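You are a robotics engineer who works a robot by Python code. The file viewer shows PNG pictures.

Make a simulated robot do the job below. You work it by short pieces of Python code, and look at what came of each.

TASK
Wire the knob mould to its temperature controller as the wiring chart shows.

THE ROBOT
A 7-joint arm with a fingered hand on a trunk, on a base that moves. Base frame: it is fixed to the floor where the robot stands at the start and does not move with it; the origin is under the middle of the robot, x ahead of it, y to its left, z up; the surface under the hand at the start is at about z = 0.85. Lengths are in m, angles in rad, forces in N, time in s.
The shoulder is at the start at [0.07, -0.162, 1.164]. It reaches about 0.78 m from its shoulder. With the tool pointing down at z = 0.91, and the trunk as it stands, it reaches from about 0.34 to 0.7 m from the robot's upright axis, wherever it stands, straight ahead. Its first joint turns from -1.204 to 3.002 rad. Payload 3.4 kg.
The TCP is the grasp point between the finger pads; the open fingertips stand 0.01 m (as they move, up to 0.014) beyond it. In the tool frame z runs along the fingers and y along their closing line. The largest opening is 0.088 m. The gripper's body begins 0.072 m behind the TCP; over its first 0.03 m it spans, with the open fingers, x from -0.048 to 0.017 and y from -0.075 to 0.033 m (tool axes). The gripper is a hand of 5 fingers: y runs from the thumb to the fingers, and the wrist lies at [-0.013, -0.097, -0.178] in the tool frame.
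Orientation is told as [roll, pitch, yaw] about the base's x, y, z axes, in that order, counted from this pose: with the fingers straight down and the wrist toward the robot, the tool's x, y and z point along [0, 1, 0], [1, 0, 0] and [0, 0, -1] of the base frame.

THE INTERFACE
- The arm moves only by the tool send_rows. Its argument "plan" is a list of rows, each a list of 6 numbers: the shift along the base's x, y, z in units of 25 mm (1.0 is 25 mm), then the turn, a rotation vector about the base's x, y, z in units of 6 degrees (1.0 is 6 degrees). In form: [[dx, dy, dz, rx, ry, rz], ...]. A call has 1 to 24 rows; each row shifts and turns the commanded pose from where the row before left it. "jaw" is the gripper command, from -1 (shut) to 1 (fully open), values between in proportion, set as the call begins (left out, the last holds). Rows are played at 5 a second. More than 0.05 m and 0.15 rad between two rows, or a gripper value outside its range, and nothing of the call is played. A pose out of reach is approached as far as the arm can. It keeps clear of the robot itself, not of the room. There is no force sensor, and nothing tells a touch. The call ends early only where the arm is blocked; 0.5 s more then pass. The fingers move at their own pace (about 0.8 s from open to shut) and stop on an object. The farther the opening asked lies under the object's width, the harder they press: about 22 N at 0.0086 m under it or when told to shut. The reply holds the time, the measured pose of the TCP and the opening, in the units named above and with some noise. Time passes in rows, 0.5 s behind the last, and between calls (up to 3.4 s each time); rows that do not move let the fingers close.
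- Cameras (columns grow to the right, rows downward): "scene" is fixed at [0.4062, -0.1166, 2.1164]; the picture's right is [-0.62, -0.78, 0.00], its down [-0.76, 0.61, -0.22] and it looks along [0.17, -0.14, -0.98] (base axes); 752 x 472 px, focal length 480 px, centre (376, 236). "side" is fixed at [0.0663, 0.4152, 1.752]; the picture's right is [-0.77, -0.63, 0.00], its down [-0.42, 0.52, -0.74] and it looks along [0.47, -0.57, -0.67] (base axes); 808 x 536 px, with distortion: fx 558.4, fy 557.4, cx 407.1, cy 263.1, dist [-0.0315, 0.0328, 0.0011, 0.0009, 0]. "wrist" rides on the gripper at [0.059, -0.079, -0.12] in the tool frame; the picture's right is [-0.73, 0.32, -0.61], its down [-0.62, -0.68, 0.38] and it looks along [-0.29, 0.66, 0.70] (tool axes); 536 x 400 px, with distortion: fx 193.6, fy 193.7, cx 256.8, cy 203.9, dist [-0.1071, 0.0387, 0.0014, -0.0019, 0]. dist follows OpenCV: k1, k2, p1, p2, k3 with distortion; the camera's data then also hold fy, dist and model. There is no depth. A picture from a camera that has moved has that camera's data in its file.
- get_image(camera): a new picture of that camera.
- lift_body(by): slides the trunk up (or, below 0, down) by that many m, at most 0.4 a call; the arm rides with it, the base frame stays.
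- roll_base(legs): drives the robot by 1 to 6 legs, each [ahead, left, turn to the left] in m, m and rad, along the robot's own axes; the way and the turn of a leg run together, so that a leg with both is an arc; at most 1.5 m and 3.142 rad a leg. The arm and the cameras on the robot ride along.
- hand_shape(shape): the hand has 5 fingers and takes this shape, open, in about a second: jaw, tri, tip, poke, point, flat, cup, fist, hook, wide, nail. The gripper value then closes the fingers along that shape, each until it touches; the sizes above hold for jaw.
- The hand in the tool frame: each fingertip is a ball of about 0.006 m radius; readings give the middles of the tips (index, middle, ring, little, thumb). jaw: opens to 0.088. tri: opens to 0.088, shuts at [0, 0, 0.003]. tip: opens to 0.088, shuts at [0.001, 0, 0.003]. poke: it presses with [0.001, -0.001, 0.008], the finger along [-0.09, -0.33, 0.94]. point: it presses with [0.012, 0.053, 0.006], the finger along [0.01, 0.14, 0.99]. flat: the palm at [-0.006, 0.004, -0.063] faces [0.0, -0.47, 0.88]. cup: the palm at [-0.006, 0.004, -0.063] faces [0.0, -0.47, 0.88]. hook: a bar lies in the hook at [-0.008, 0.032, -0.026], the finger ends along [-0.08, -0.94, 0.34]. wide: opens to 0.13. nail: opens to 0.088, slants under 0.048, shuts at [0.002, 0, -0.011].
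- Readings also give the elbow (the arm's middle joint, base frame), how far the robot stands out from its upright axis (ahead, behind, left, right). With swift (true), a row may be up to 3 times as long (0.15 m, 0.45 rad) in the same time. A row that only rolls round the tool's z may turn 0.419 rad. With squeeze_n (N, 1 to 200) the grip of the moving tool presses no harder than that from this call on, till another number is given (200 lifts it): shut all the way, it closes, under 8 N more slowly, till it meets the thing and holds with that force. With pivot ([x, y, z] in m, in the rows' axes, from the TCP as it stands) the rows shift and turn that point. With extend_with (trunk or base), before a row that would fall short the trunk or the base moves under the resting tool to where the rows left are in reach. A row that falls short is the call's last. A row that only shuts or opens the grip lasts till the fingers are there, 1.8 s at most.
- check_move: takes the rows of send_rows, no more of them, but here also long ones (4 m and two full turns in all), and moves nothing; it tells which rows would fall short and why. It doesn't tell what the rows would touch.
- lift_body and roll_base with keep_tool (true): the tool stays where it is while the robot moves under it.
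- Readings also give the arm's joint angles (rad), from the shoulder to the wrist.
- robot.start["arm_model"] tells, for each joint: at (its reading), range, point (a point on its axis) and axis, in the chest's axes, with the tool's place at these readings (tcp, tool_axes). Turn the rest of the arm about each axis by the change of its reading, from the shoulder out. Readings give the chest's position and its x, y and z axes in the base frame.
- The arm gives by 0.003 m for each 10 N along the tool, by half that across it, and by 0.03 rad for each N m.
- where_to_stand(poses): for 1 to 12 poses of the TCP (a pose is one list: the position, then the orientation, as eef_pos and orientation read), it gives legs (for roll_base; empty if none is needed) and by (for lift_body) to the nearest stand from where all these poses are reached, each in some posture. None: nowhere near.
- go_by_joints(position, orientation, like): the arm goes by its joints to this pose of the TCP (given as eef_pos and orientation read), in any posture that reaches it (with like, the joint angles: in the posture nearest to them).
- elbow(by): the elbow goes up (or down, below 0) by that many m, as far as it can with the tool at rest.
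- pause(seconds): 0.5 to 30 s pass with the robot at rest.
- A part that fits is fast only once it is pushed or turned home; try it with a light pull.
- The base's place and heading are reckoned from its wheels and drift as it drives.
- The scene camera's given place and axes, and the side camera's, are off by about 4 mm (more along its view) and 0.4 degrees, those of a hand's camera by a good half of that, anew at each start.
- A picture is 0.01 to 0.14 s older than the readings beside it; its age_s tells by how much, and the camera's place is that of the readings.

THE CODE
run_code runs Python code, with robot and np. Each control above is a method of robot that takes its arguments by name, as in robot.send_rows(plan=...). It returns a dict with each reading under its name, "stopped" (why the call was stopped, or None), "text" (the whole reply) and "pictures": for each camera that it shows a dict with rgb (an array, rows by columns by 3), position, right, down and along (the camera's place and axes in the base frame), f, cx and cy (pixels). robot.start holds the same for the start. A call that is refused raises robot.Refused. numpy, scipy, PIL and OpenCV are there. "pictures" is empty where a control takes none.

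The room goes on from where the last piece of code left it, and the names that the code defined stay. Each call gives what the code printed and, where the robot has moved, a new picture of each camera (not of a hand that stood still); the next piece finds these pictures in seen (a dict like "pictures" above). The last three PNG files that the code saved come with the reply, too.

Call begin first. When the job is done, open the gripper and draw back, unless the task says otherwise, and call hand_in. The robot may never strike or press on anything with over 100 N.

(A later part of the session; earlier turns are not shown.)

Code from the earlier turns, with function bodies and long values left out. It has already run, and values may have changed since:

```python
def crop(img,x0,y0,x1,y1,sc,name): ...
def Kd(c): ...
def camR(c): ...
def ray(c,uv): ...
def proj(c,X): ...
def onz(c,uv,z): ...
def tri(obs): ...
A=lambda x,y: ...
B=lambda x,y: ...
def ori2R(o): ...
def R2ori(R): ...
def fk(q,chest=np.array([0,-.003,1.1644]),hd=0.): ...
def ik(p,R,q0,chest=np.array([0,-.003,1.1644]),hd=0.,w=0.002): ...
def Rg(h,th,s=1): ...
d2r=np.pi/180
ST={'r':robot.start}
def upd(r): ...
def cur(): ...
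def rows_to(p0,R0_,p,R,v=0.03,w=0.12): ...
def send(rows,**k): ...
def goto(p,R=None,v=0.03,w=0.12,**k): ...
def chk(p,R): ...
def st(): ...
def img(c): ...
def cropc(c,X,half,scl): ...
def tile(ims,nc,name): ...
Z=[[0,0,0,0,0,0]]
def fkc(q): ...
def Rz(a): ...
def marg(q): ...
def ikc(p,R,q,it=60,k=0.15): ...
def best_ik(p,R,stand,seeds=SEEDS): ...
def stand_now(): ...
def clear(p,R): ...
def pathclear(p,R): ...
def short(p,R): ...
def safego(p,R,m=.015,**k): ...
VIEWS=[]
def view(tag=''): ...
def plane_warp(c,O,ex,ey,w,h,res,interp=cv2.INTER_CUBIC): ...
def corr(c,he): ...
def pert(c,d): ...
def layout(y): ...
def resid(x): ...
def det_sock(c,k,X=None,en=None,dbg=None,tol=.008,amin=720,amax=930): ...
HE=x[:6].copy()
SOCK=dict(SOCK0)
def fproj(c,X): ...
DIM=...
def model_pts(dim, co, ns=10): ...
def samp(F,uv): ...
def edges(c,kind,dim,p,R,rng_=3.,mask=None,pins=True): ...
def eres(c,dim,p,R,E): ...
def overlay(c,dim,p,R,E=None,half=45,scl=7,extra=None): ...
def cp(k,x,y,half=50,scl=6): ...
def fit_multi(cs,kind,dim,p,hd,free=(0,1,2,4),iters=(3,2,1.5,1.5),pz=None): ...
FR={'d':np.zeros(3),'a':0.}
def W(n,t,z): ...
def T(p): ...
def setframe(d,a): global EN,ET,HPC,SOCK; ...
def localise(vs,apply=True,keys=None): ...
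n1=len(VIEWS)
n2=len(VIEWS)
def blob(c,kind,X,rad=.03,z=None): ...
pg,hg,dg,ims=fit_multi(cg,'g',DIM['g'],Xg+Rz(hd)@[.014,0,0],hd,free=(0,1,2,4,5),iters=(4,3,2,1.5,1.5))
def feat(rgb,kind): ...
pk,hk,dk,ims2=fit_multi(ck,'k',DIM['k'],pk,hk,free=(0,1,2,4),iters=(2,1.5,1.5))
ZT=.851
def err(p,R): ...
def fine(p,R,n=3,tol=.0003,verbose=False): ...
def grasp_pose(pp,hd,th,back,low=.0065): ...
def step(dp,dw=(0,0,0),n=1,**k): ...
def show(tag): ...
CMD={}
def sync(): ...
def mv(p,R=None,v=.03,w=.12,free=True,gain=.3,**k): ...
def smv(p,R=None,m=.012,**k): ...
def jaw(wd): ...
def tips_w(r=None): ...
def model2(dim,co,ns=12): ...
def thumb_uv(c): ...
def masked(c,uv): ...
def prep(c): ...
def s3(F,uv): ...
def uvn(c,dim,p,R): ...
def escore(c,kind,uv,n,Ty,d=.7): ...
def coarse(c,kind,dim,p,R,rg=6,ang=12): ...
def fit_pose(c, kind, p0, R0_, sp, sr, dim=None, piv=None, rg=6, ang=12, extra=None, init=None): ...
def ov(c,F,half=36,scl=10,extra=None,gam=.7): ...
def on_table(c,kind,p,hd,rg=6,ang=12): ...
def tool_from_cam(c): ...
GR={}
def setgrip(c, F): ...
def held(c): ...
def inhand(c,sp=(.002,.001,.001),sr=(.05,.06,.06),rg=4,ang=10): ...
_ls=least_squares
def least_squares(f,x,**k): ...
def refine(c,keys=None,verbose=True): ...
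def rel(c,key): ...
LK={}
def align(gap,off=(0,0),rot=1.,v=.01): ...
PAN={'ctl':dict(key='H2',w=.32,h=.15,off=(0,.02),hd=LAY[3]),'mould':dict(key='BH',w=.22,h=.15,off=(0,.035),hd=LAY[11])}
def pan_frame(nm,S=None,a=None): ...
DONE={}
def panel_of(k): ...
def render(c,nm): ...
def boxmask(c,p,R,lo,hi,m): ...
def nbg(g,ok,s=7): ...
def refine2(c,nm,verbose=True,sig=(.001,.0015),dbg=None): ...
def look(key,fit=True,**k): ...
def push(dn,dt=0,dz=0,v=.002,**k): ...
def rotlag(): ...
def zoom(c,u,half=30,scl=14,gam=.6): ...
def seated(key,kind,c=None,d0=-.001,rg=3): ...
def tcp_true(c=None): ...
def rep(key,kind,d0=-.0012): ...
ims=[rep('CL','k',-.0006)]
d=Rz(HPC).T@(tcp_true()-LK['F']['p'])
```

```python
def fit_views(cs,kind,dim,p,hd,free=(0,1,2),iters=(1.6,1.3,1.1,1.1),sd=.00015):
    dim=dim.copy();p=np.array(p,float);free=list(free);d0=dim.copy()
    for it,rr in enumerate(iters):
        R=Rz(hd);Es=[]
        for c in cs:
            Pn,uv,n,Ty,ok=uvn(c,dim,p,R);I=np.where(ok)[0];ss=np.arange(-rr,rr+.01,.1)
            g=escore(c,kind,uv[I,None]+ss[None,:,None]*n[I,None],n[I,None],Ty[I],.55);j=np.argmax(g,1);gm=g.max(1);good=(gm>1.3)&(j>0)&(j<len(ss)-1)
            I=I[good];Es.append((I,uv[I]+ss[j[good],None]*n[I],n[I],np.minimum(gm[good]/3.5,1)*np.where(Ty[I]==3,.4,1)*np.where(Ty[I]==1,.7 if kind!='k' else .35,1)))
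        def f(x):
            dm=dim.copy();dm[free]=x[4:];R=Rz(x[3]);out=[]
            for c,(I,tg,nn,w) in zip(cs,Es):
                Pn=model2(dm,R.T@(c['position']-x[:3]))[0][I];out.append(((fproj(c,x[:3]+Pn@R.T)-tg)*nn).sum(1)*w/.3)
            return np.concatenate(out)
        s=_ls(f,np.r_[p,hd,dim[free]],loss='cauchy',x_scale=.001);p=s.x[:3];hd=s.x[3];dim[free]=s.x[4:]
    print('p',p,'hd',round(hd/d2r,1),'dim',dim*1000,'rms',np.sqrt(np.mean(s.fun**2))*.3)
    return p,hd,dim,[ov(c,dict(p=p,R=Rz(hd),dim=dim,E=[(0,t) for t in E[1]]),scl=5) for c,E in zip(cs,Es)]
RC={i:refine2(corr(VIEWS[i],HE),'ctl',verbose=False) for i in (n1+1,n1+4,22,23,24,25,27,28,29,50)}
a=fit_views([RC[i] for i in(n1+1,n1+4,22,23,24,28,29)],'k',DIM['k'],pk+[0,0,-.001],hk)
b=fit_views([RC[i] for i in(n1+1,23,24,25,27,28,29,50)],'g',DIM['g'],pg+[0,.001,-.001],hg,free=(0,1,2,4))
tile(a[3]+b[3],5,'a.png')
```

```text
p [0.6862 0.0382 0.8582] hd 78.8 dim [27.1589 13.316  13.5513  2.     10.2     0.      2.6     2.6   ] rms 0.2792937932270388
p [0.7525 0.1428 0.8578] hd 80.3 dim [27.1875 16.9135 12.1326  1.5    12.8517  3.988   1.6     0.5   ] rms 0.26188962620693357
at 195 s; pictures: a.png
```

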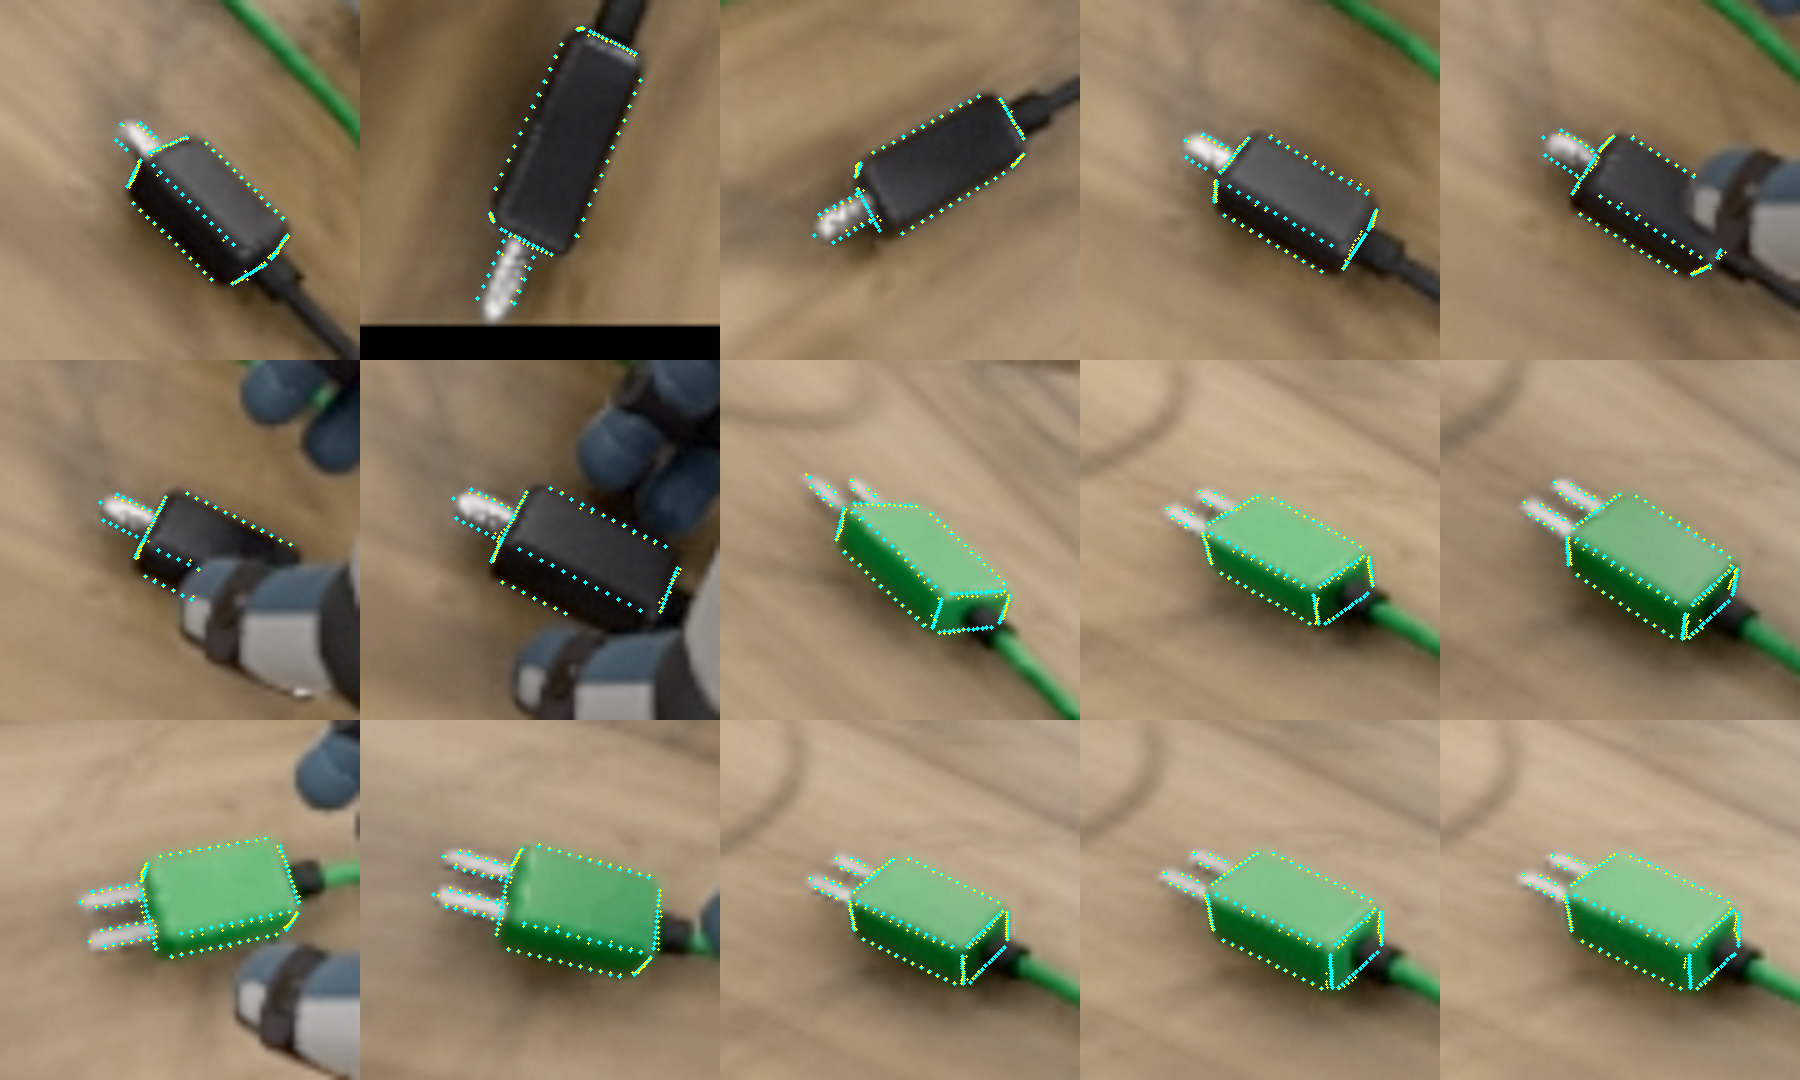

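```python
ims=[]
for i in (50,51,52,53,54,59):
    c=corr(VIEWS[i],HE);c2=refine2(c,'ctl',verbose=False) or c
    p0=c2['position']+camR(c2)@GR['p0'];R0_=camR(c2)@GR['R0']
    if i<53:
        F=on_table(c2,'k',p0,79*d2r);print(i,'rel',np.round(Rz(F['hd']).T@(F['p']-tcp_true(c2))*1000,1),F['hd']/d2r,tcp_true(c2),F['p'],[c['r']['fingertips'][k] for k in(0,1,4)])
    ims.append(ov(c2,dict(p=p0,R=R0_,dim=DIM['k']),scl=8))
tile(ims,3,'a.png')
```

```text
50 rel [18.4  0.7 -4. ] 80.22227850470159 [0.6795 0.0216 0.8616] [0.6819 0.0398 0.8576] [[0.0069, 0.018, 0.003], [-0.0074, 0.018, 0.0029], [0.0002, -0.0188, 0.0033]]
51 rel [17.9  3.3 -4.3] 79.25013336803023 [0.6819 0.0217 0.8619] [0.682  0.0398 0.8577] [[0.0069, 0.018, 0.003], [-0.0074, 0.018, 0.0029], [0.0002, -0.0188, 0.0033]]
52 rel [18.2  2.3 -4.3] 83.14830354811481 [0.6818 0.0214 0.8622] [0.6818 0.0398 0.8579] [[0.0073, 0.0096, 0.0048], [-0.0075, 0.0118, 0.0032], [0.0004, -0.012, 0.0033]]
at 195 s; pictures: a.png
```

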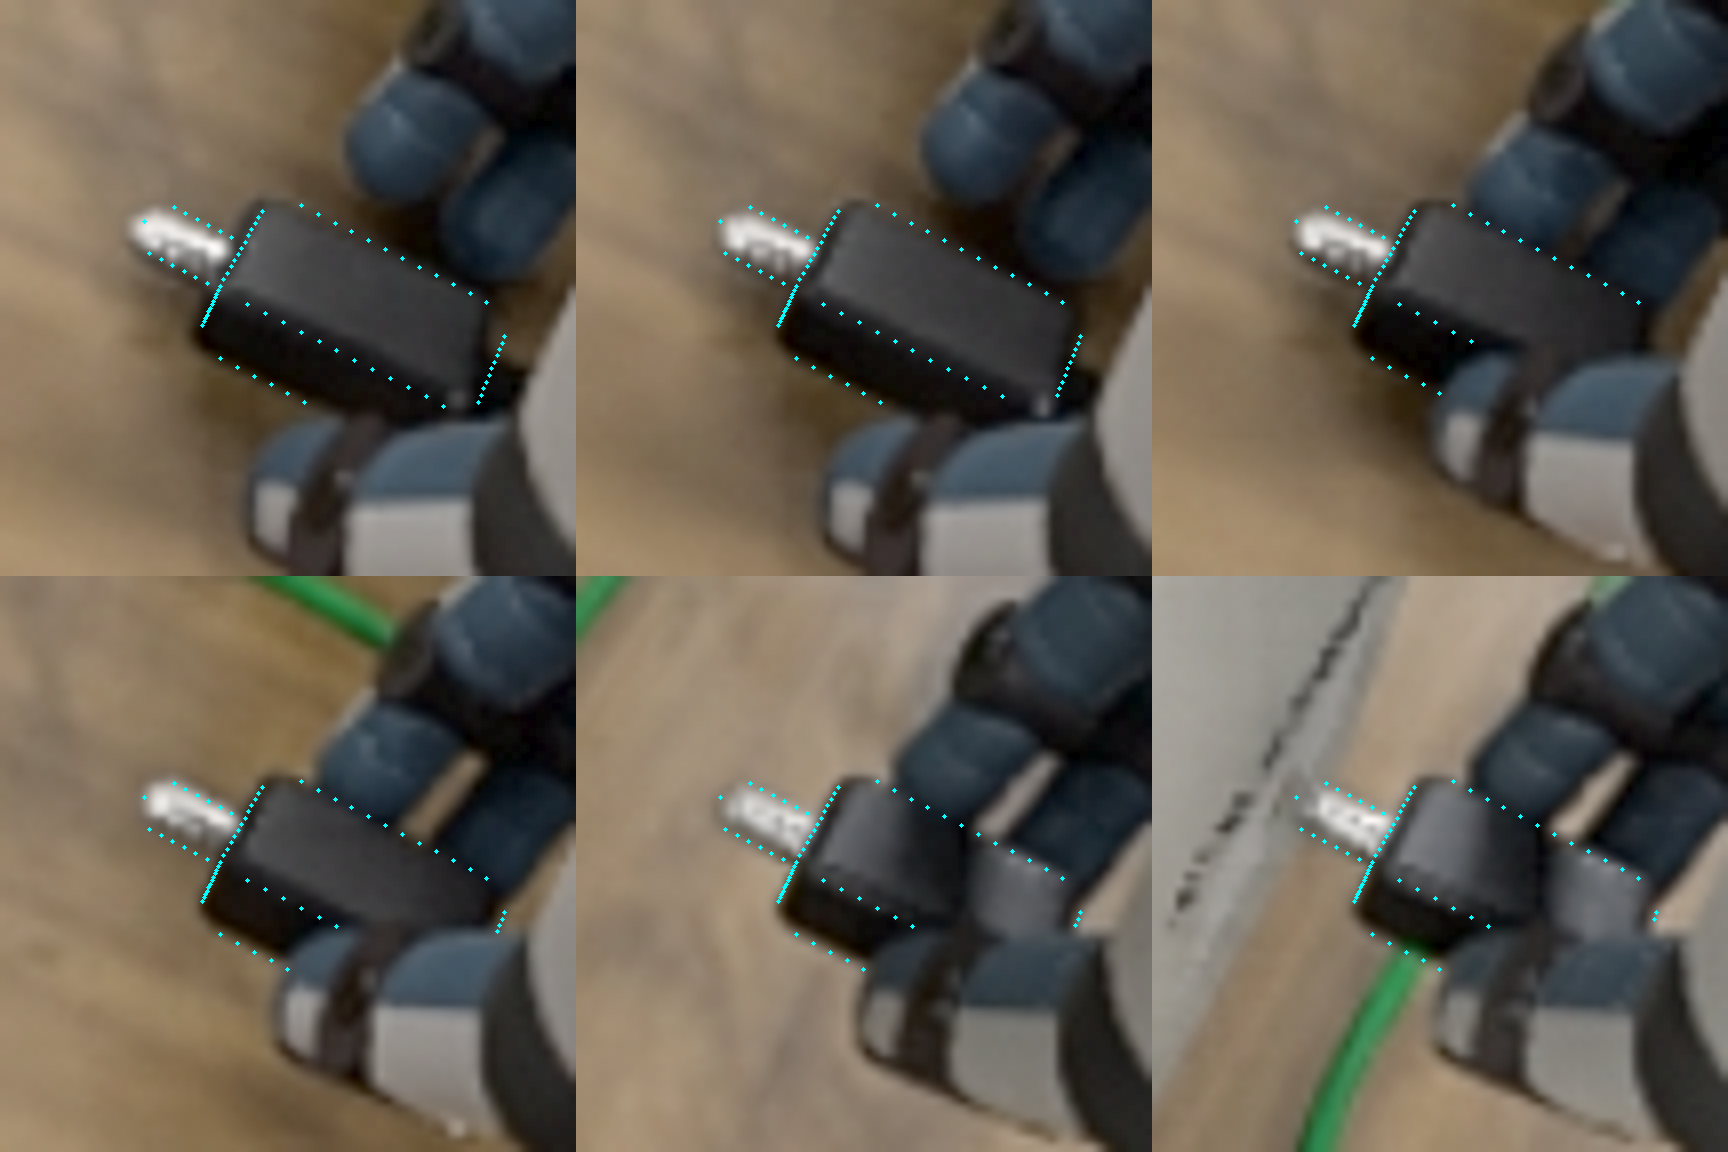

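```python
DIM['k']=np.array([.0272,.0134,.0136,.002,.0102,0,.0026,.0026]);DIM['g']=b[2].copy()
ZC={'k':.8581,'g':.8578,'r':.8602};BACK={'k':.0175,'g':.0175,'r':.021};WD={'k':.014,'g':.018,'r':.026}
def on_table(c,kind,p,hd,rg=6,ang=12,sz=.0004):
    p=np.array(p,float);p[2]=ZC[kind]+FR['d'][2]
    F=fit_pose(c,kind,p,Rz(hd),[.01,.01,sz],[.005,.005,.3],rg=rg,ang=ang);F['hd']=np.arctan2(F['R'][1,0],F['R'][0,0]);return F
def truecam(tag='',verbose=True):
    c=corr(view(tag),HE);best=None
    for nm in PAN:
        if np.linalg.norm(c['position']-pan_frame(nm)[0])>.42: continue
        c2=refine2(c,nm,verbose=False)
        if c2 is not None and np.linalg.norm(c2['dtcp'])<.005 and(best is None or np.linalg.norm(c['position']-pan_frame(nm)[0])<best[0]): best=(np.linalg.norm(c['position']-pan_frame(nm)[0]),c2,nm)
    if best:
        if verbose: print('cam by',best[2],np.round(best[1]['dtcp']*1000,1),end=' ')
        return best[1]
    if verbose: print('cam by reading',end=' ')
    return c
PK={}
def see_plug(rg=6,ang=12,sz=.0006):
    c=truecam('pick');F=on_table(c,PK['kind'],PK['p'],PK['hd'],rg=rg,ang=ang,sz=sz);PK.update(p=F['p'],hd=F['hd'],c=c,F=F)
    tcp=tcp_true(c);Rt=tool_from_cam(c)[1]
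    PK['rel']=Rz(F['hd']).T@(F['p']-tcp);PK['dh']=(F['hd']-np.arctan2(Rt[1,1],Rt[0,1])-np.pi/2*PK.get('s',1)+np.pi)%(2*np.pi)-np.pi
    print('plug',np.round(T(F['p']),4),'hd',round(F['hd']/d2r,1),'rel',np.round(PK['rel']*1000,1),'dh',round(PK['dh']/d2r,1),'dz',round(F['d'][2]*1000,1),'n',F['n'],'rms',round(F['rms'],2))
    return ov(c,F,scl=7,extra=tips_w()[[0,1,4]]+(tcp-cur()[0]))
def pick_target():
    R=Rg(PK['hd'],PK['th']);h=np.array([-.0076,0,.0035])@R[2]
    p=PK['p']+Rz(PK['hd'])@[-BACK[PK['kind']],-.0012,0];p[2]=ZT+FR['d'][2]+PK.get('low',.0062)-h;return p,R
def hover(kind,p,hd,th,up=.03,m=.008,low=.0062):
    GR['kind']=None;PK.update(kind=kind,p=np.array(p,float),hd=hd,th=th,low=low,s=1);gp,gR=pick_target()
    return smv(gp+[0,0,up],gR,m=m,jaw=jaw(WD[kind]+.012))
def descend(up=0.,v=.005):
    gp,gR=pick_target();d=gp+[0,0,up]-tcp_true(PK['c']);return mv(CMD['p']+d,gR,v=v,free=False)
def close(sq=7):
    send(Z*5,jaw=-1,squeeze_n=sq);im=see_plug(rg=4,sz=.0004);setgrip(PK['c'],PK['F']);GR['p0']=GR['p'].copy();GR['R0']=GR['R'].copy()
    r=ST['r'];print('w',r['width'],[r['fingertips'][k] for k in(0,1,4)]);return im
print(smv(W(.63,.15,.95),Rg(45*d2r,18*d2r)));print(smv(W(.69,.27,.92),Rg(75*d2r,18*d2r),jaw=jaw(.03)))
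print(hover('g',b[0],b[1],18*d2r,m=-.002),clear(*pick_target()));st()
tile([see_plug()],1,'a.png')
```

```text
True
True
True (np.float64(-0.0004), 1, 'table')
p [0.7522, 0.1258, 0.8935] o [0.315, 0.005, -0.171] w 0.029 q [0.602, 1.143, -1.07, 1.508, 0.585, -0.625, 1.478] elb [0.4574, -0.0684, 1.1766] chest [0.1257, 0.2508, 1.2909]
cam by reading plug [0.718  0.2702 0.8581] hd 80.7 rel [ 17.7   0.1 -34.3] dh 0.5 dz 0.3 n 77 rms 0.31
at 200 s; pictures: scene, wrist, side, a.png
```

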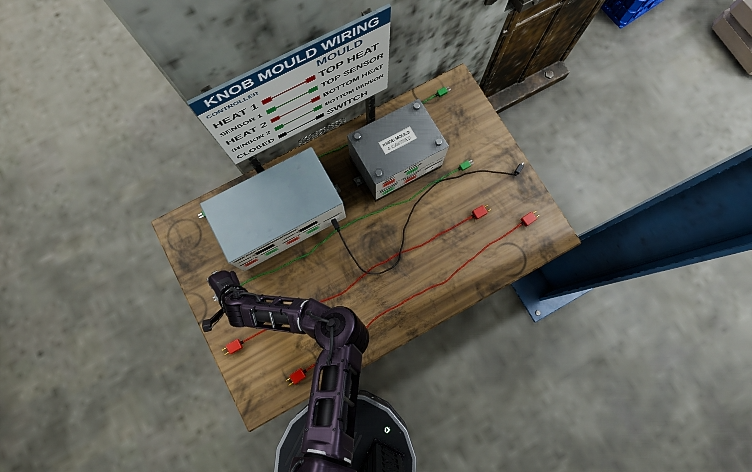

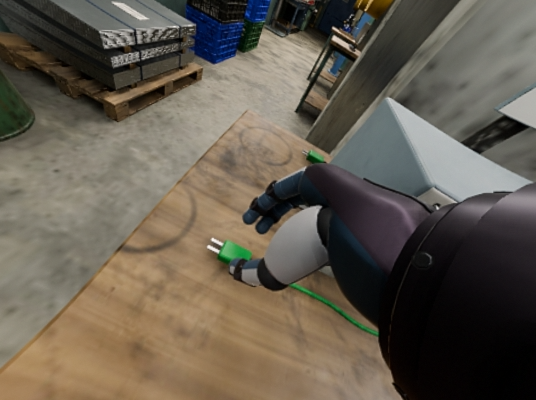

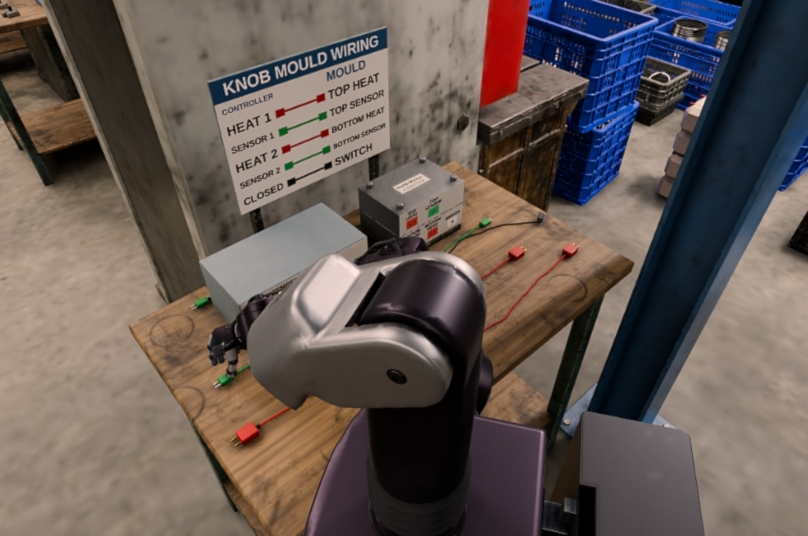

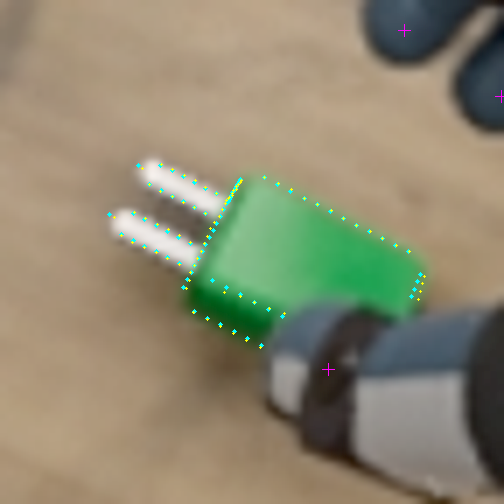

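```python
descend(.008,v=.008);ims=[see_plug(sz=.001)];descend(0,v=.003);ims.append(see_plug(sz=.001));print('lag',err(CMD['p'],CMD['R']),tips_w()[[0,1,4],2])
tile(ims,2,'a.png')
```

```text
cam by reading plug [0.7166 0.2696 0.8592] hd 80.5 rel [ 16.    2.8 -12.3] dh -0.0 dz 1.4 n 82 rms 0.31
cam by ctl [-0.5  0.9 -0.3] plug [0.7156 0.2709 0.8604] hd 80.7 rel [18.9  1.7 -2.7] dh 0.0 dz 2.6 n 92 rms 0.31
lag (array([ 0.0004,  0.    , -0.0006]), array([ 0.0018, -0.0023, -0.0021])) [0.8618 0.8585 0.8612]
at 203 s; pictures: scene, wrist, side, a.png
```

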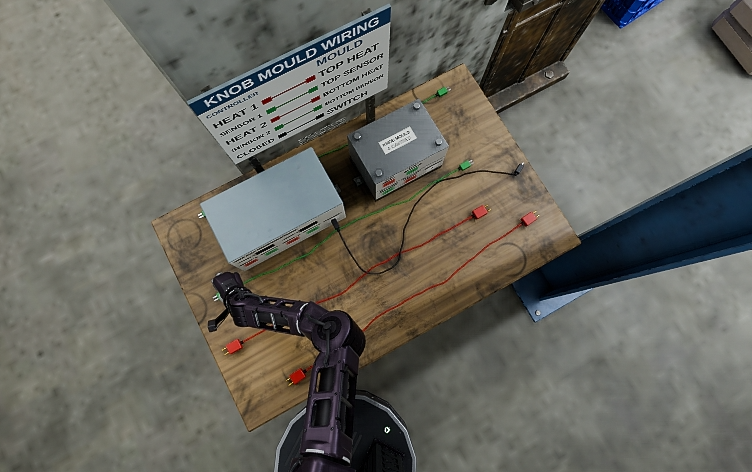

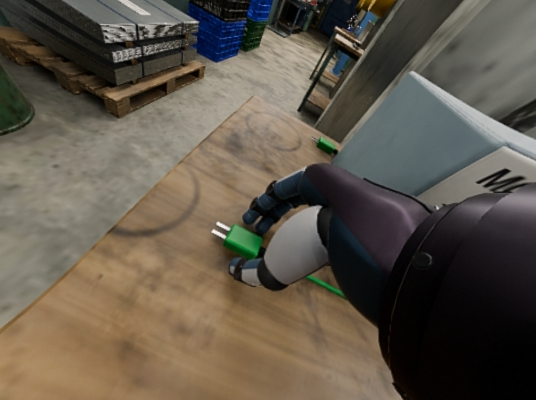

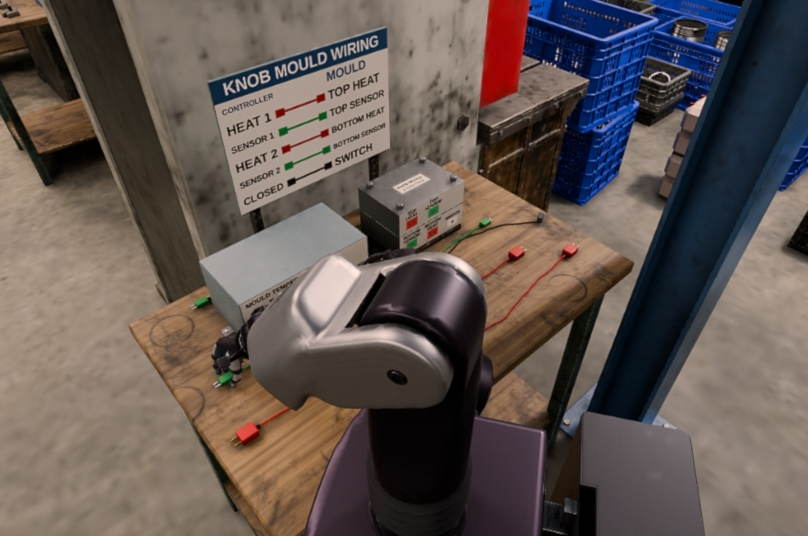

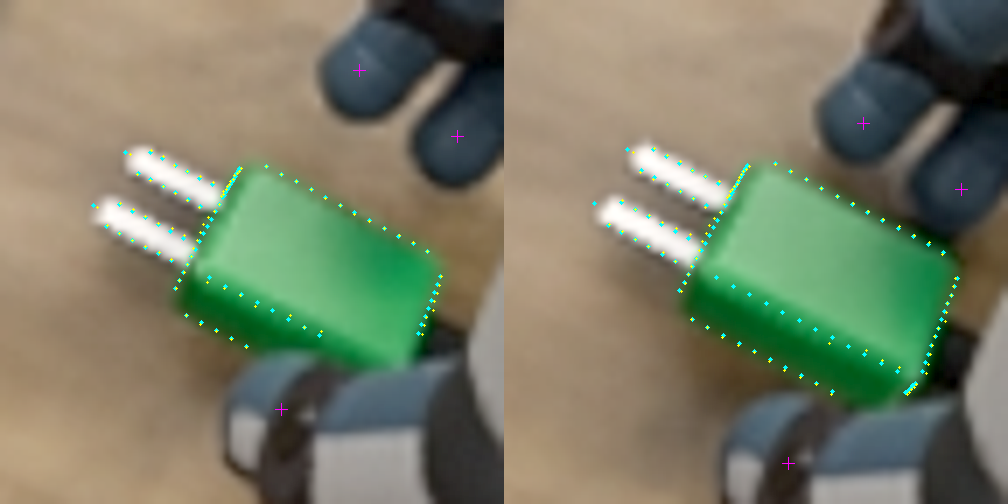

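```python
def calib_dims(c,kind,p,hd,free=(0,1,4)):
    dim=DIM[kind].copy();free=list(free);p=np.array(p,float);p[2]=ZC[kind]+FR['d'][2]
    F=on_table(c,kind,p,hd,sz=.00005);p=F['p'];hd=F['hd']
    for rr in(1.5,1.2):
        R=Rz(hd);Pn,uv,n,Ty,ok=uvn(c,dim,p,R);I=np.where(ok)[0];ss=np.arange(-rr,rr+.01,.1)
        g=escore(c,kind,uv[I,None]+ss[None,:,None]*n[I,None],n[I,None],Ty[I],.55);j=np.argmax(g,1);gm=g.max(1);good=(gm>1.3)&(j>0)&(j<len(ss)-1)
        I=I[good];tg=uv[I]+ss[j[good],None]*n[I];nn=n[I];w=np.minimum(gm[good]/3.5,1)*np.where(Ty[I]==3,.4,1)
        def f(x):
            dm=dim.copy();dm[free]=x[3:];R=Rz(x[2]);q=np.r_[x[:2],p[2]]
            return np.r_[((fproj(c,q+model2(dm,R.T@(c['position']-q))[0][I]@R.T)-tg)*nn).sum(1)*w/.3,(x[3:]-DIM[kind][free])/.001]
        s=_ls(f,np.r_[p[:2],hd,dim[free]],loss='soft_l1',x_scale=.001);p[:2]=s.x[:2];hd=s.x[2];dim[free]=s.x[3:]
    print('dims',dim*1000,p);return dim
DIM['g']=calib_dims(PK['c'],'g',PK['p'],PK['hd'],free=(0,1,2,4))
see_plug(sz=.0003);descend(0,v=.003);ims=[see_plug(sz=.0003),close(7)]
mv(CMD['p']+[0,0,.012],v=.004,free=False);c=corr(view('L'),HE);ims.append(ov(c,inhand(c),scl=7))
tile(ims,3,'a.png')
```

```text
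dims [27.8732 16.6759 13.8382  1.5    12.047   3.988   1.6     0.5   ] [0.7526 0.144  0.8579]
cam by ctl [-0.5  0.8 -0.3] plug [0.717  0.271  0.8578] hd 80.3 rel [19.1  0.4 -5.3] dh -0.3 dz -0.0 n 101 rms 0.31
cam by ctl [-0.6  1.1 -1.3] plug [0.7171 0.2703 0.8577] hd 80.8 rel [17.3  0.2 -3.7] dh 0.7 dz -0.1 n 98 rms 0.3
cam by ctl [-0.5  1.1 -1.3] plug [0.7153 0.27   0.8577] hd 82.9 rel [16.8  1.5 -3.3] dh 2.7 dz -0.1 n 78 rms 0.32
w 0.0131 [[0.0078, 0.01, 0.0038], [-0.0085, 0.0117, 0.0033], [-0.0005, -0.0151, 0.0018]]
inhand d(mm) [ 0.  -0.4 -0.8] rpy [ 0.1 -0.2  0.2] sd [0.1 0.4 0.6] [1.6 1.2 0.8] n 79 rms 0.29 w 0.0129 [[0.0082, 0.011, 0.004], [-0.0072, 0.012, 0.0035], [-0.0005, -0.0151, 0.0018]]
at 209 s; pictures: scene, wrist, side, a.png
```

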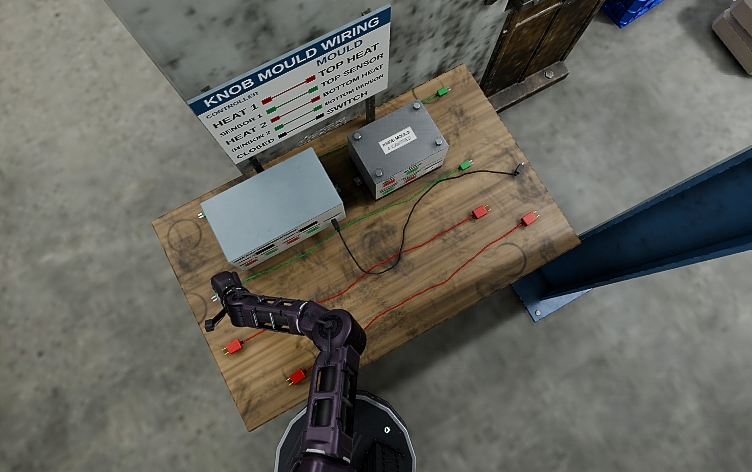

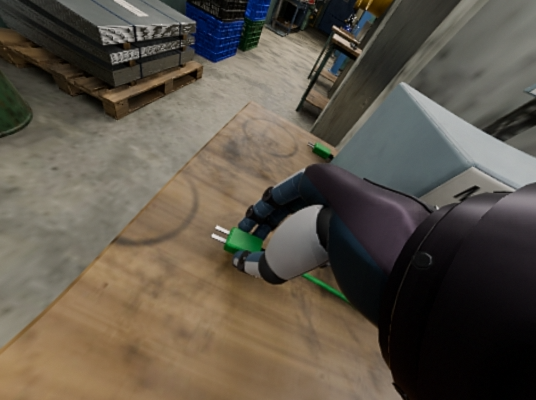

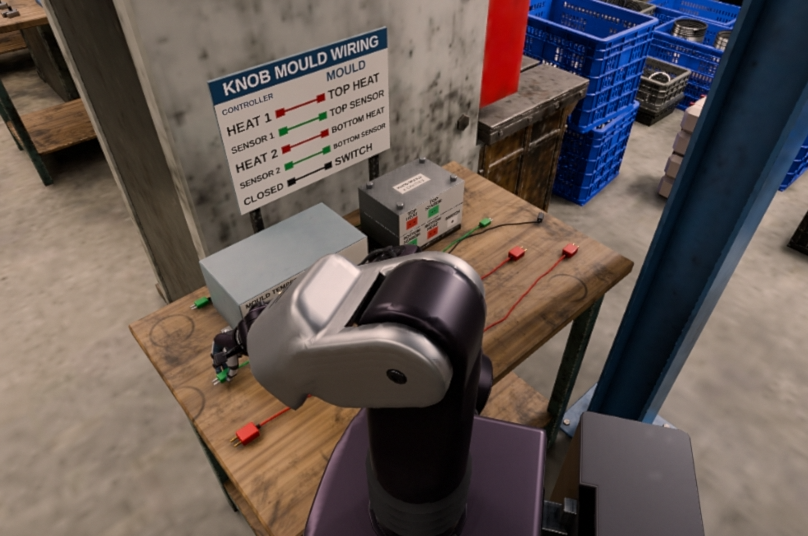

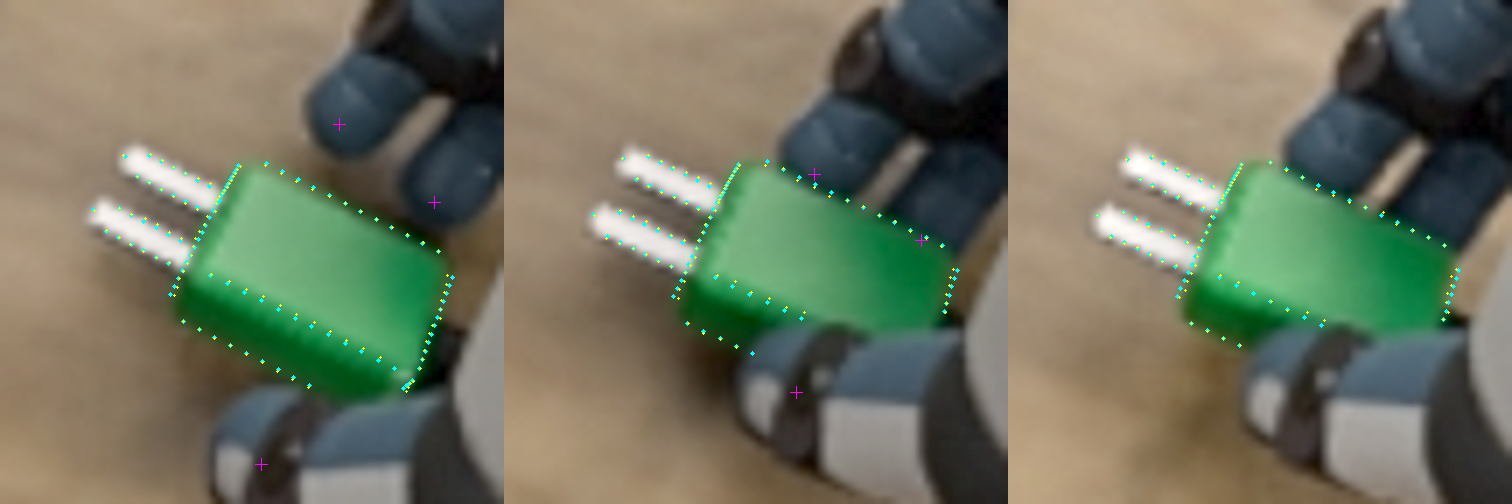

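```python
def pre_pose(key,gap):
    # tool pose that puts the held plug's tip 'gap' before the socket
    c=corr(VIEWS[-1],HE);p,R=held(c);tp,tR=tool_from_cam(c);pr=tR.T@(p-tp);Rr=tR.T@R
    Rt=Rz(HPC)@Rr.T;return SOCK[key]+Rz(HPC)@[-gap-DIM[GR['kind']][4],0,0]-Rt@pr,Rt
pp,pR=pre_pose('S2',.045)
print(smv(W(.67,.24,.90),Rg(70*d2r,18*d2r),v=.012,m=0))
print(smv(W(.58,.13,.98),Rg(25*d2r,18*d2r),v=.02,w=.08))
print(smv(W(.57,0,.98),pR,v=.02,w=.08))
print(smv(pp,pR,v=.015));st()
SP=(.003,.001,.0006);SR=(.04,.05,.06)
ims=[look('S2',sp=SP,sr=SR)];align(.015);ims.append(look('S2',sp=SP,sr=SR));tile(ims,2,'a.png')
```

```text
True
would fall short: row 3 (row 3: joint 6 at its end (1 is at the shoulder); short by 0.034 m and 0.157 rad; another posture of the arm reaches the last pose; with extend_with the robot looks for a place from which the rows are in reach)
False
True
True
p [0.6603, -0.1467, 0.9045] o [0.308, 0.005, -1.784] w 0.0129 q [0.618, 0.098, 1.295, 1.513, -0.909, -1.134, 1.005] elb [0.4431, 0.1626, 1.0507] chest [0.1246, 0.2504, 1.2901]
panel: tcp corr [-0.3 -0.7 -0.7] sd [0.01 0.01 0.02] rot [0.7 3.  0. ] n 22000 s 0.032 corr 0.99
inhand d(mm) [ 0.1 -0.3 -0.1] rpy [-0.8  0.4 -0.1] sd [0.1 0.3 0.5] [1.8 1.4 0.9] n 72 rms 0.38 w 0.0129 [[0.0081, 0.0095, 0.0024], [-0.008, 0.0125, 0.0034], [-0.0007, -0.015, 0.0037]]
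tip n,t,z mm [-44.7   2.2  -0.9] roll,pitch,yaw [-0.7  0.9 -0.4]
   lag n,t,z [-0.1  0.6  0.9]
panel: tcp corr [-0.2  0.2 -0.5] sd [0.01 0.02 0.03] rot [0.6 3.  0.8] n 14539 s 0.032 corr 0.99
inhand d(mm) [ 0.6 -0.4 -0.2] rpy [-0.9  0.3 -1.2] sd [0.1 0.3 0.5] [1.8 1.4 0.9] n 72 rms 0.34 w 0.0129 [[0.0081, 0.0095, 0.0024], [-0.008, 0.0125, 0.0034], [-0.0007, -0.015, 0.0037]]
tip n,t,z mm [-14.9  -1.2  -0.7] roll,pitch,yaw [-0.   0.  -1.2]
   lag n,t,z [0.6 0.6 0.5]
at 221 s; pictures: scene, wrist, side, a.png
```

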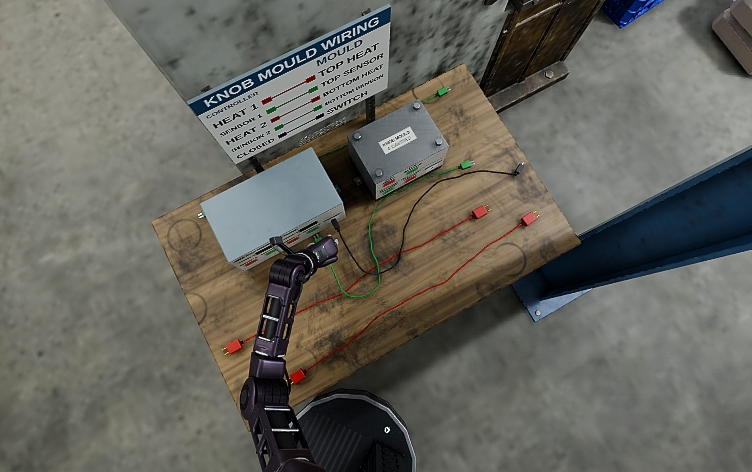

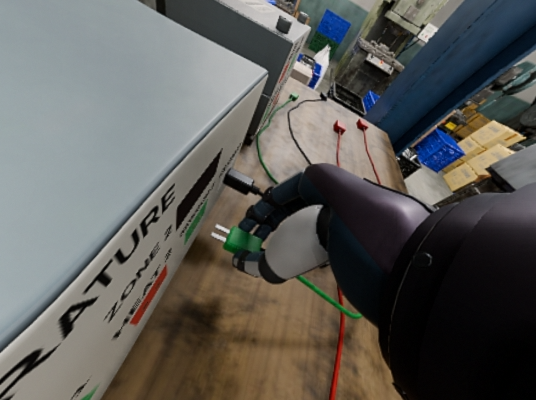

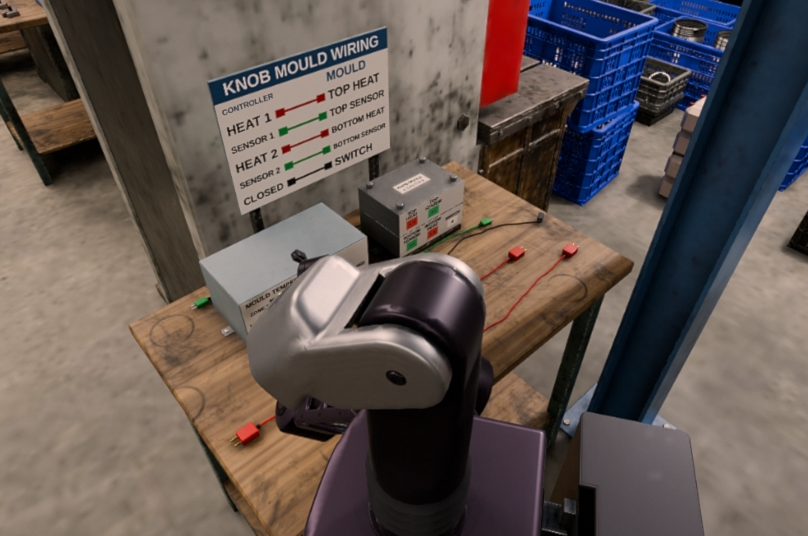

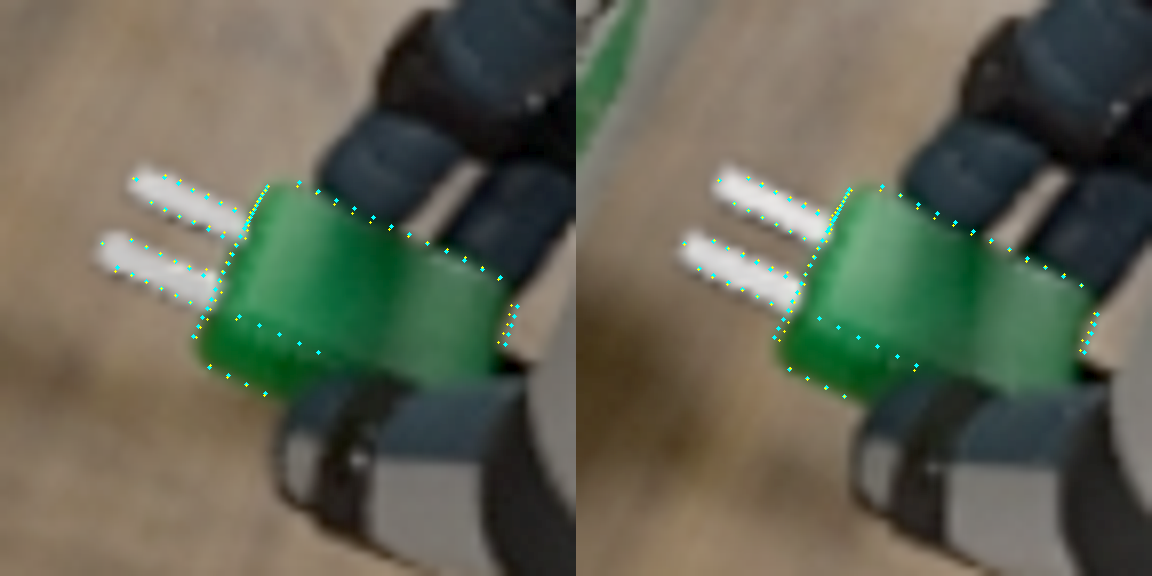

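```python
align(.0025,rot=.7,v=.004);ims=[look('S2',sp=SP,sr=SR)]
push(.0025-LK['d'][0],-.7*LK['d'][1],-.7*LK['d'][2]);ims.append(look('S2',sp=SP,sr=(.05,.1,.08)))
tile(ims,2,'a.png')
```

```text
panel: tcp corr [ 0.5  0.3 -0.8] sd [0.02 0.06 0.08] rot [ 0.3  2.9 -1.4] n 6859 s 0.043 corr 0.99
inhand d(mm) [ 0.6 -0.4 -0.2] rpy [-1.2  0.2 -1.1] sd [0.1 0.3 0.5] [1.8 1.4 0.9] n 75 rms 0.35 w 0.0129 [[0.0081, 0.0095, 0.0024], [-0.008, 0.0125, 0.0034], [-0.0007, -0.015, 0.0037]]
tip n,t,z mm [-2.9  0.1 -0.5] roll,pitch,yaw [-0.4 -0.  -0.6]
   lag n,t,z [ 1.1 -0.1  1.6]
panel: tcp corr [-0.2  0.  -0.6] sd [0.04 0.08 0.14] rot [ 0.6  3.1 -1.7] n 3181 s 0.035 corr 0.97
inhand d(mm) [ 0.  -0.5 -0. ] rpy [-0.9  0.7 -1.1] sd [0.2 0.4 0.5] [2.  1.7 1.1] n 71 rms 0.34 w 0.0126 [[0.0079, 0.0104, 0.0037], [-0.008, 0.0125, 0.0034], [-0.0007, -0.015, 0.0037]]
tip n,t,z mm [ 2.1 -0.3 -0.4] roll,pitch,yaw [-0.1  0.5 -0.6]
   lag n,t,z [ 1.7  0.  -0.7]
at 224 s; pictures: scene, wrist, side, a.png
```

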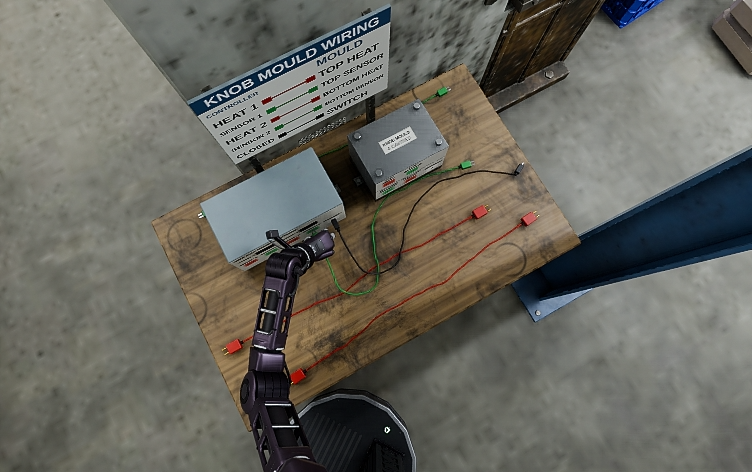

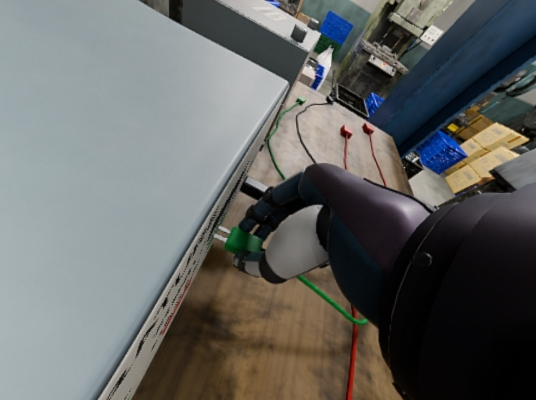

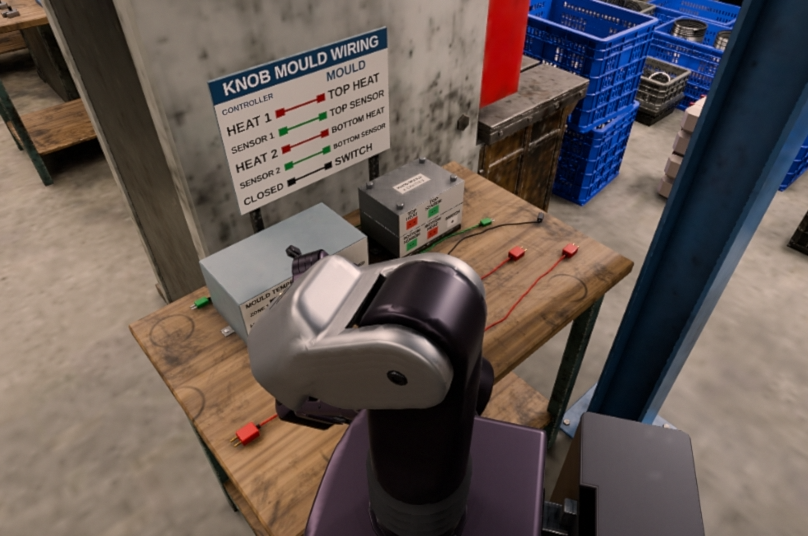

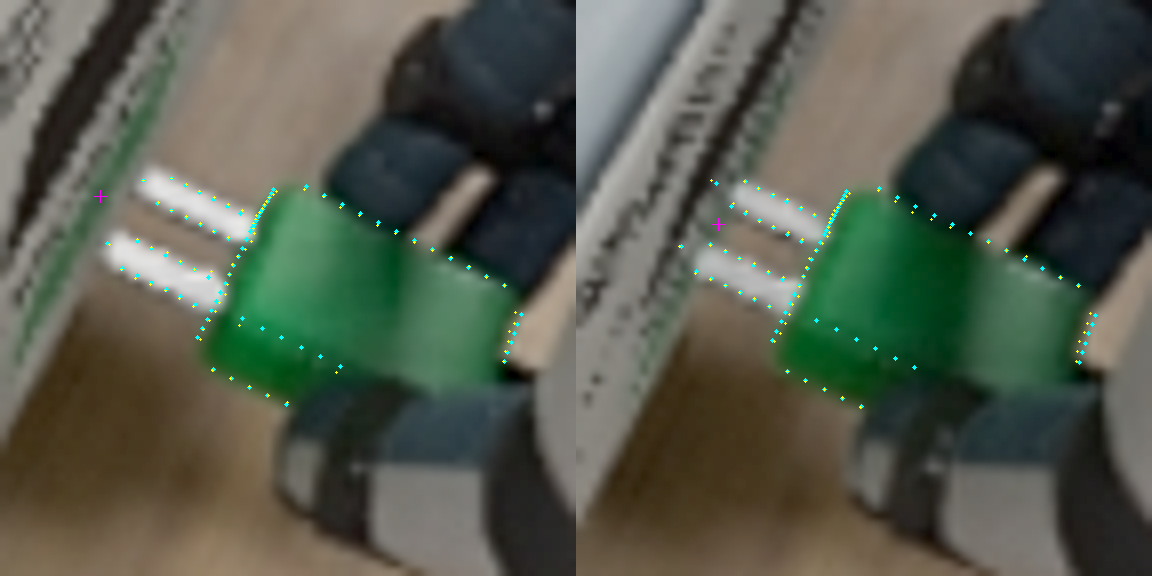

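```python
ims=[];SP2=(.005,.001,.0006);SR2=(.05,.1,.08)
for i in range(4):
    push(.003,squeeze_n=15);ims.append(look('S2',sp=SP2,sr=SR2).resize((480,480)))
tile(ims,4,'a.png')
```

```text
panel: tcp corr [ 0.4 -0.8 -0.5] sd [0.06 0.1  0.27] rot [ 0.   2.2 -1.1] n 1977 s 0.046 corr 0.95
inhand d(mm) [-0.3 -1.3  0. ] rpy [-0.6 -0.1  1.8] sd [0.1 0.3 0.5] [2.  1.7 1.1] n 68 rms 0.32 w 0.0106 [[0.0084, 0.0103, 0.0033], [-0.0072, 0.0116, 0.0033], [-0.0007, -0.0139, 0.0022]]
tip n,t,z mm [ 3.  -0.1  0.8] roll,pitch,yaw [ 0.1 -0.3  2.3]
   lag n,t,z [1.8 1.1 1.4]
panel: tcp corr [ 0.1  0.9 -0. ] sd [0.15 0.26 0.87] rot [ 0.2 -0.  -0.2] n 260 s 0.044 corr 0.75
inhand d(mm) [-0.4 -0.9  0.1] rpy [0.1 1.7 0.5] sd [0.2 0.4 0.5] [2.2 1.6 1.1] n 68 rms 0.36 w 0.0106 [[0.0084, 0.0103, 0.0033], [-0.0072, 0.0116, 0.0033], [-0.0007, -0.0139, 0.0022]]
tip n,t,z mm [ 6.2 -0.6 -0.5] roll,pitch,yaw [0.9 1.4 1.2]
   lag n,t,z [2.3 1.1 1.2]
panel: tcp corr [ 0.6 -0.2  0.1] sd [0.17 0.62 0.98] rot [-0.1 -0.3  0.2] n 647 s 0.182 corr 0.56
inhand d(mm) [-0.7 -1.1  0.1] rpy [-0.1 -0.6  1.3] sd [0.1 0.4 0.5] [2.2 1.6 1.2] n 63 rms 0.37 w 0.0108 [[0.0084, 0.0103, 0.0033], [-0.0072, 0.0116, 0.0033], [-0.0007, -0.0139, 0.0022]]
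tip n,t,z mm [ 5.6 -0.4  1.6] roll,pitch,yaw [ 0.4 -1.   2.1]
   lag n,t,z [5.  0.7 0.8]
panel not seen
inhand d(mm) [-1.5 -1.   0.2] rpy [ 0.5 -1.6  2.9] sd [0.1 0.4 0.6] [2.4 2.  1.3] n 46 rms 0.31 w 0.01 [[0.0084, 0.0103, 0.0033], [-0.0072, 0.0116, 0.0033], [-0.0007, -0.0139, 0.0022]]
tip n,t,z mm [ 7.3 -0.3  2.2] roll,pitch,yaw [ 1.1 -1.9  3.7]
   lag n,t,z [5.1 1.1 0.2]
at 230 s; pictures: scene, wrist, side, a.png
```

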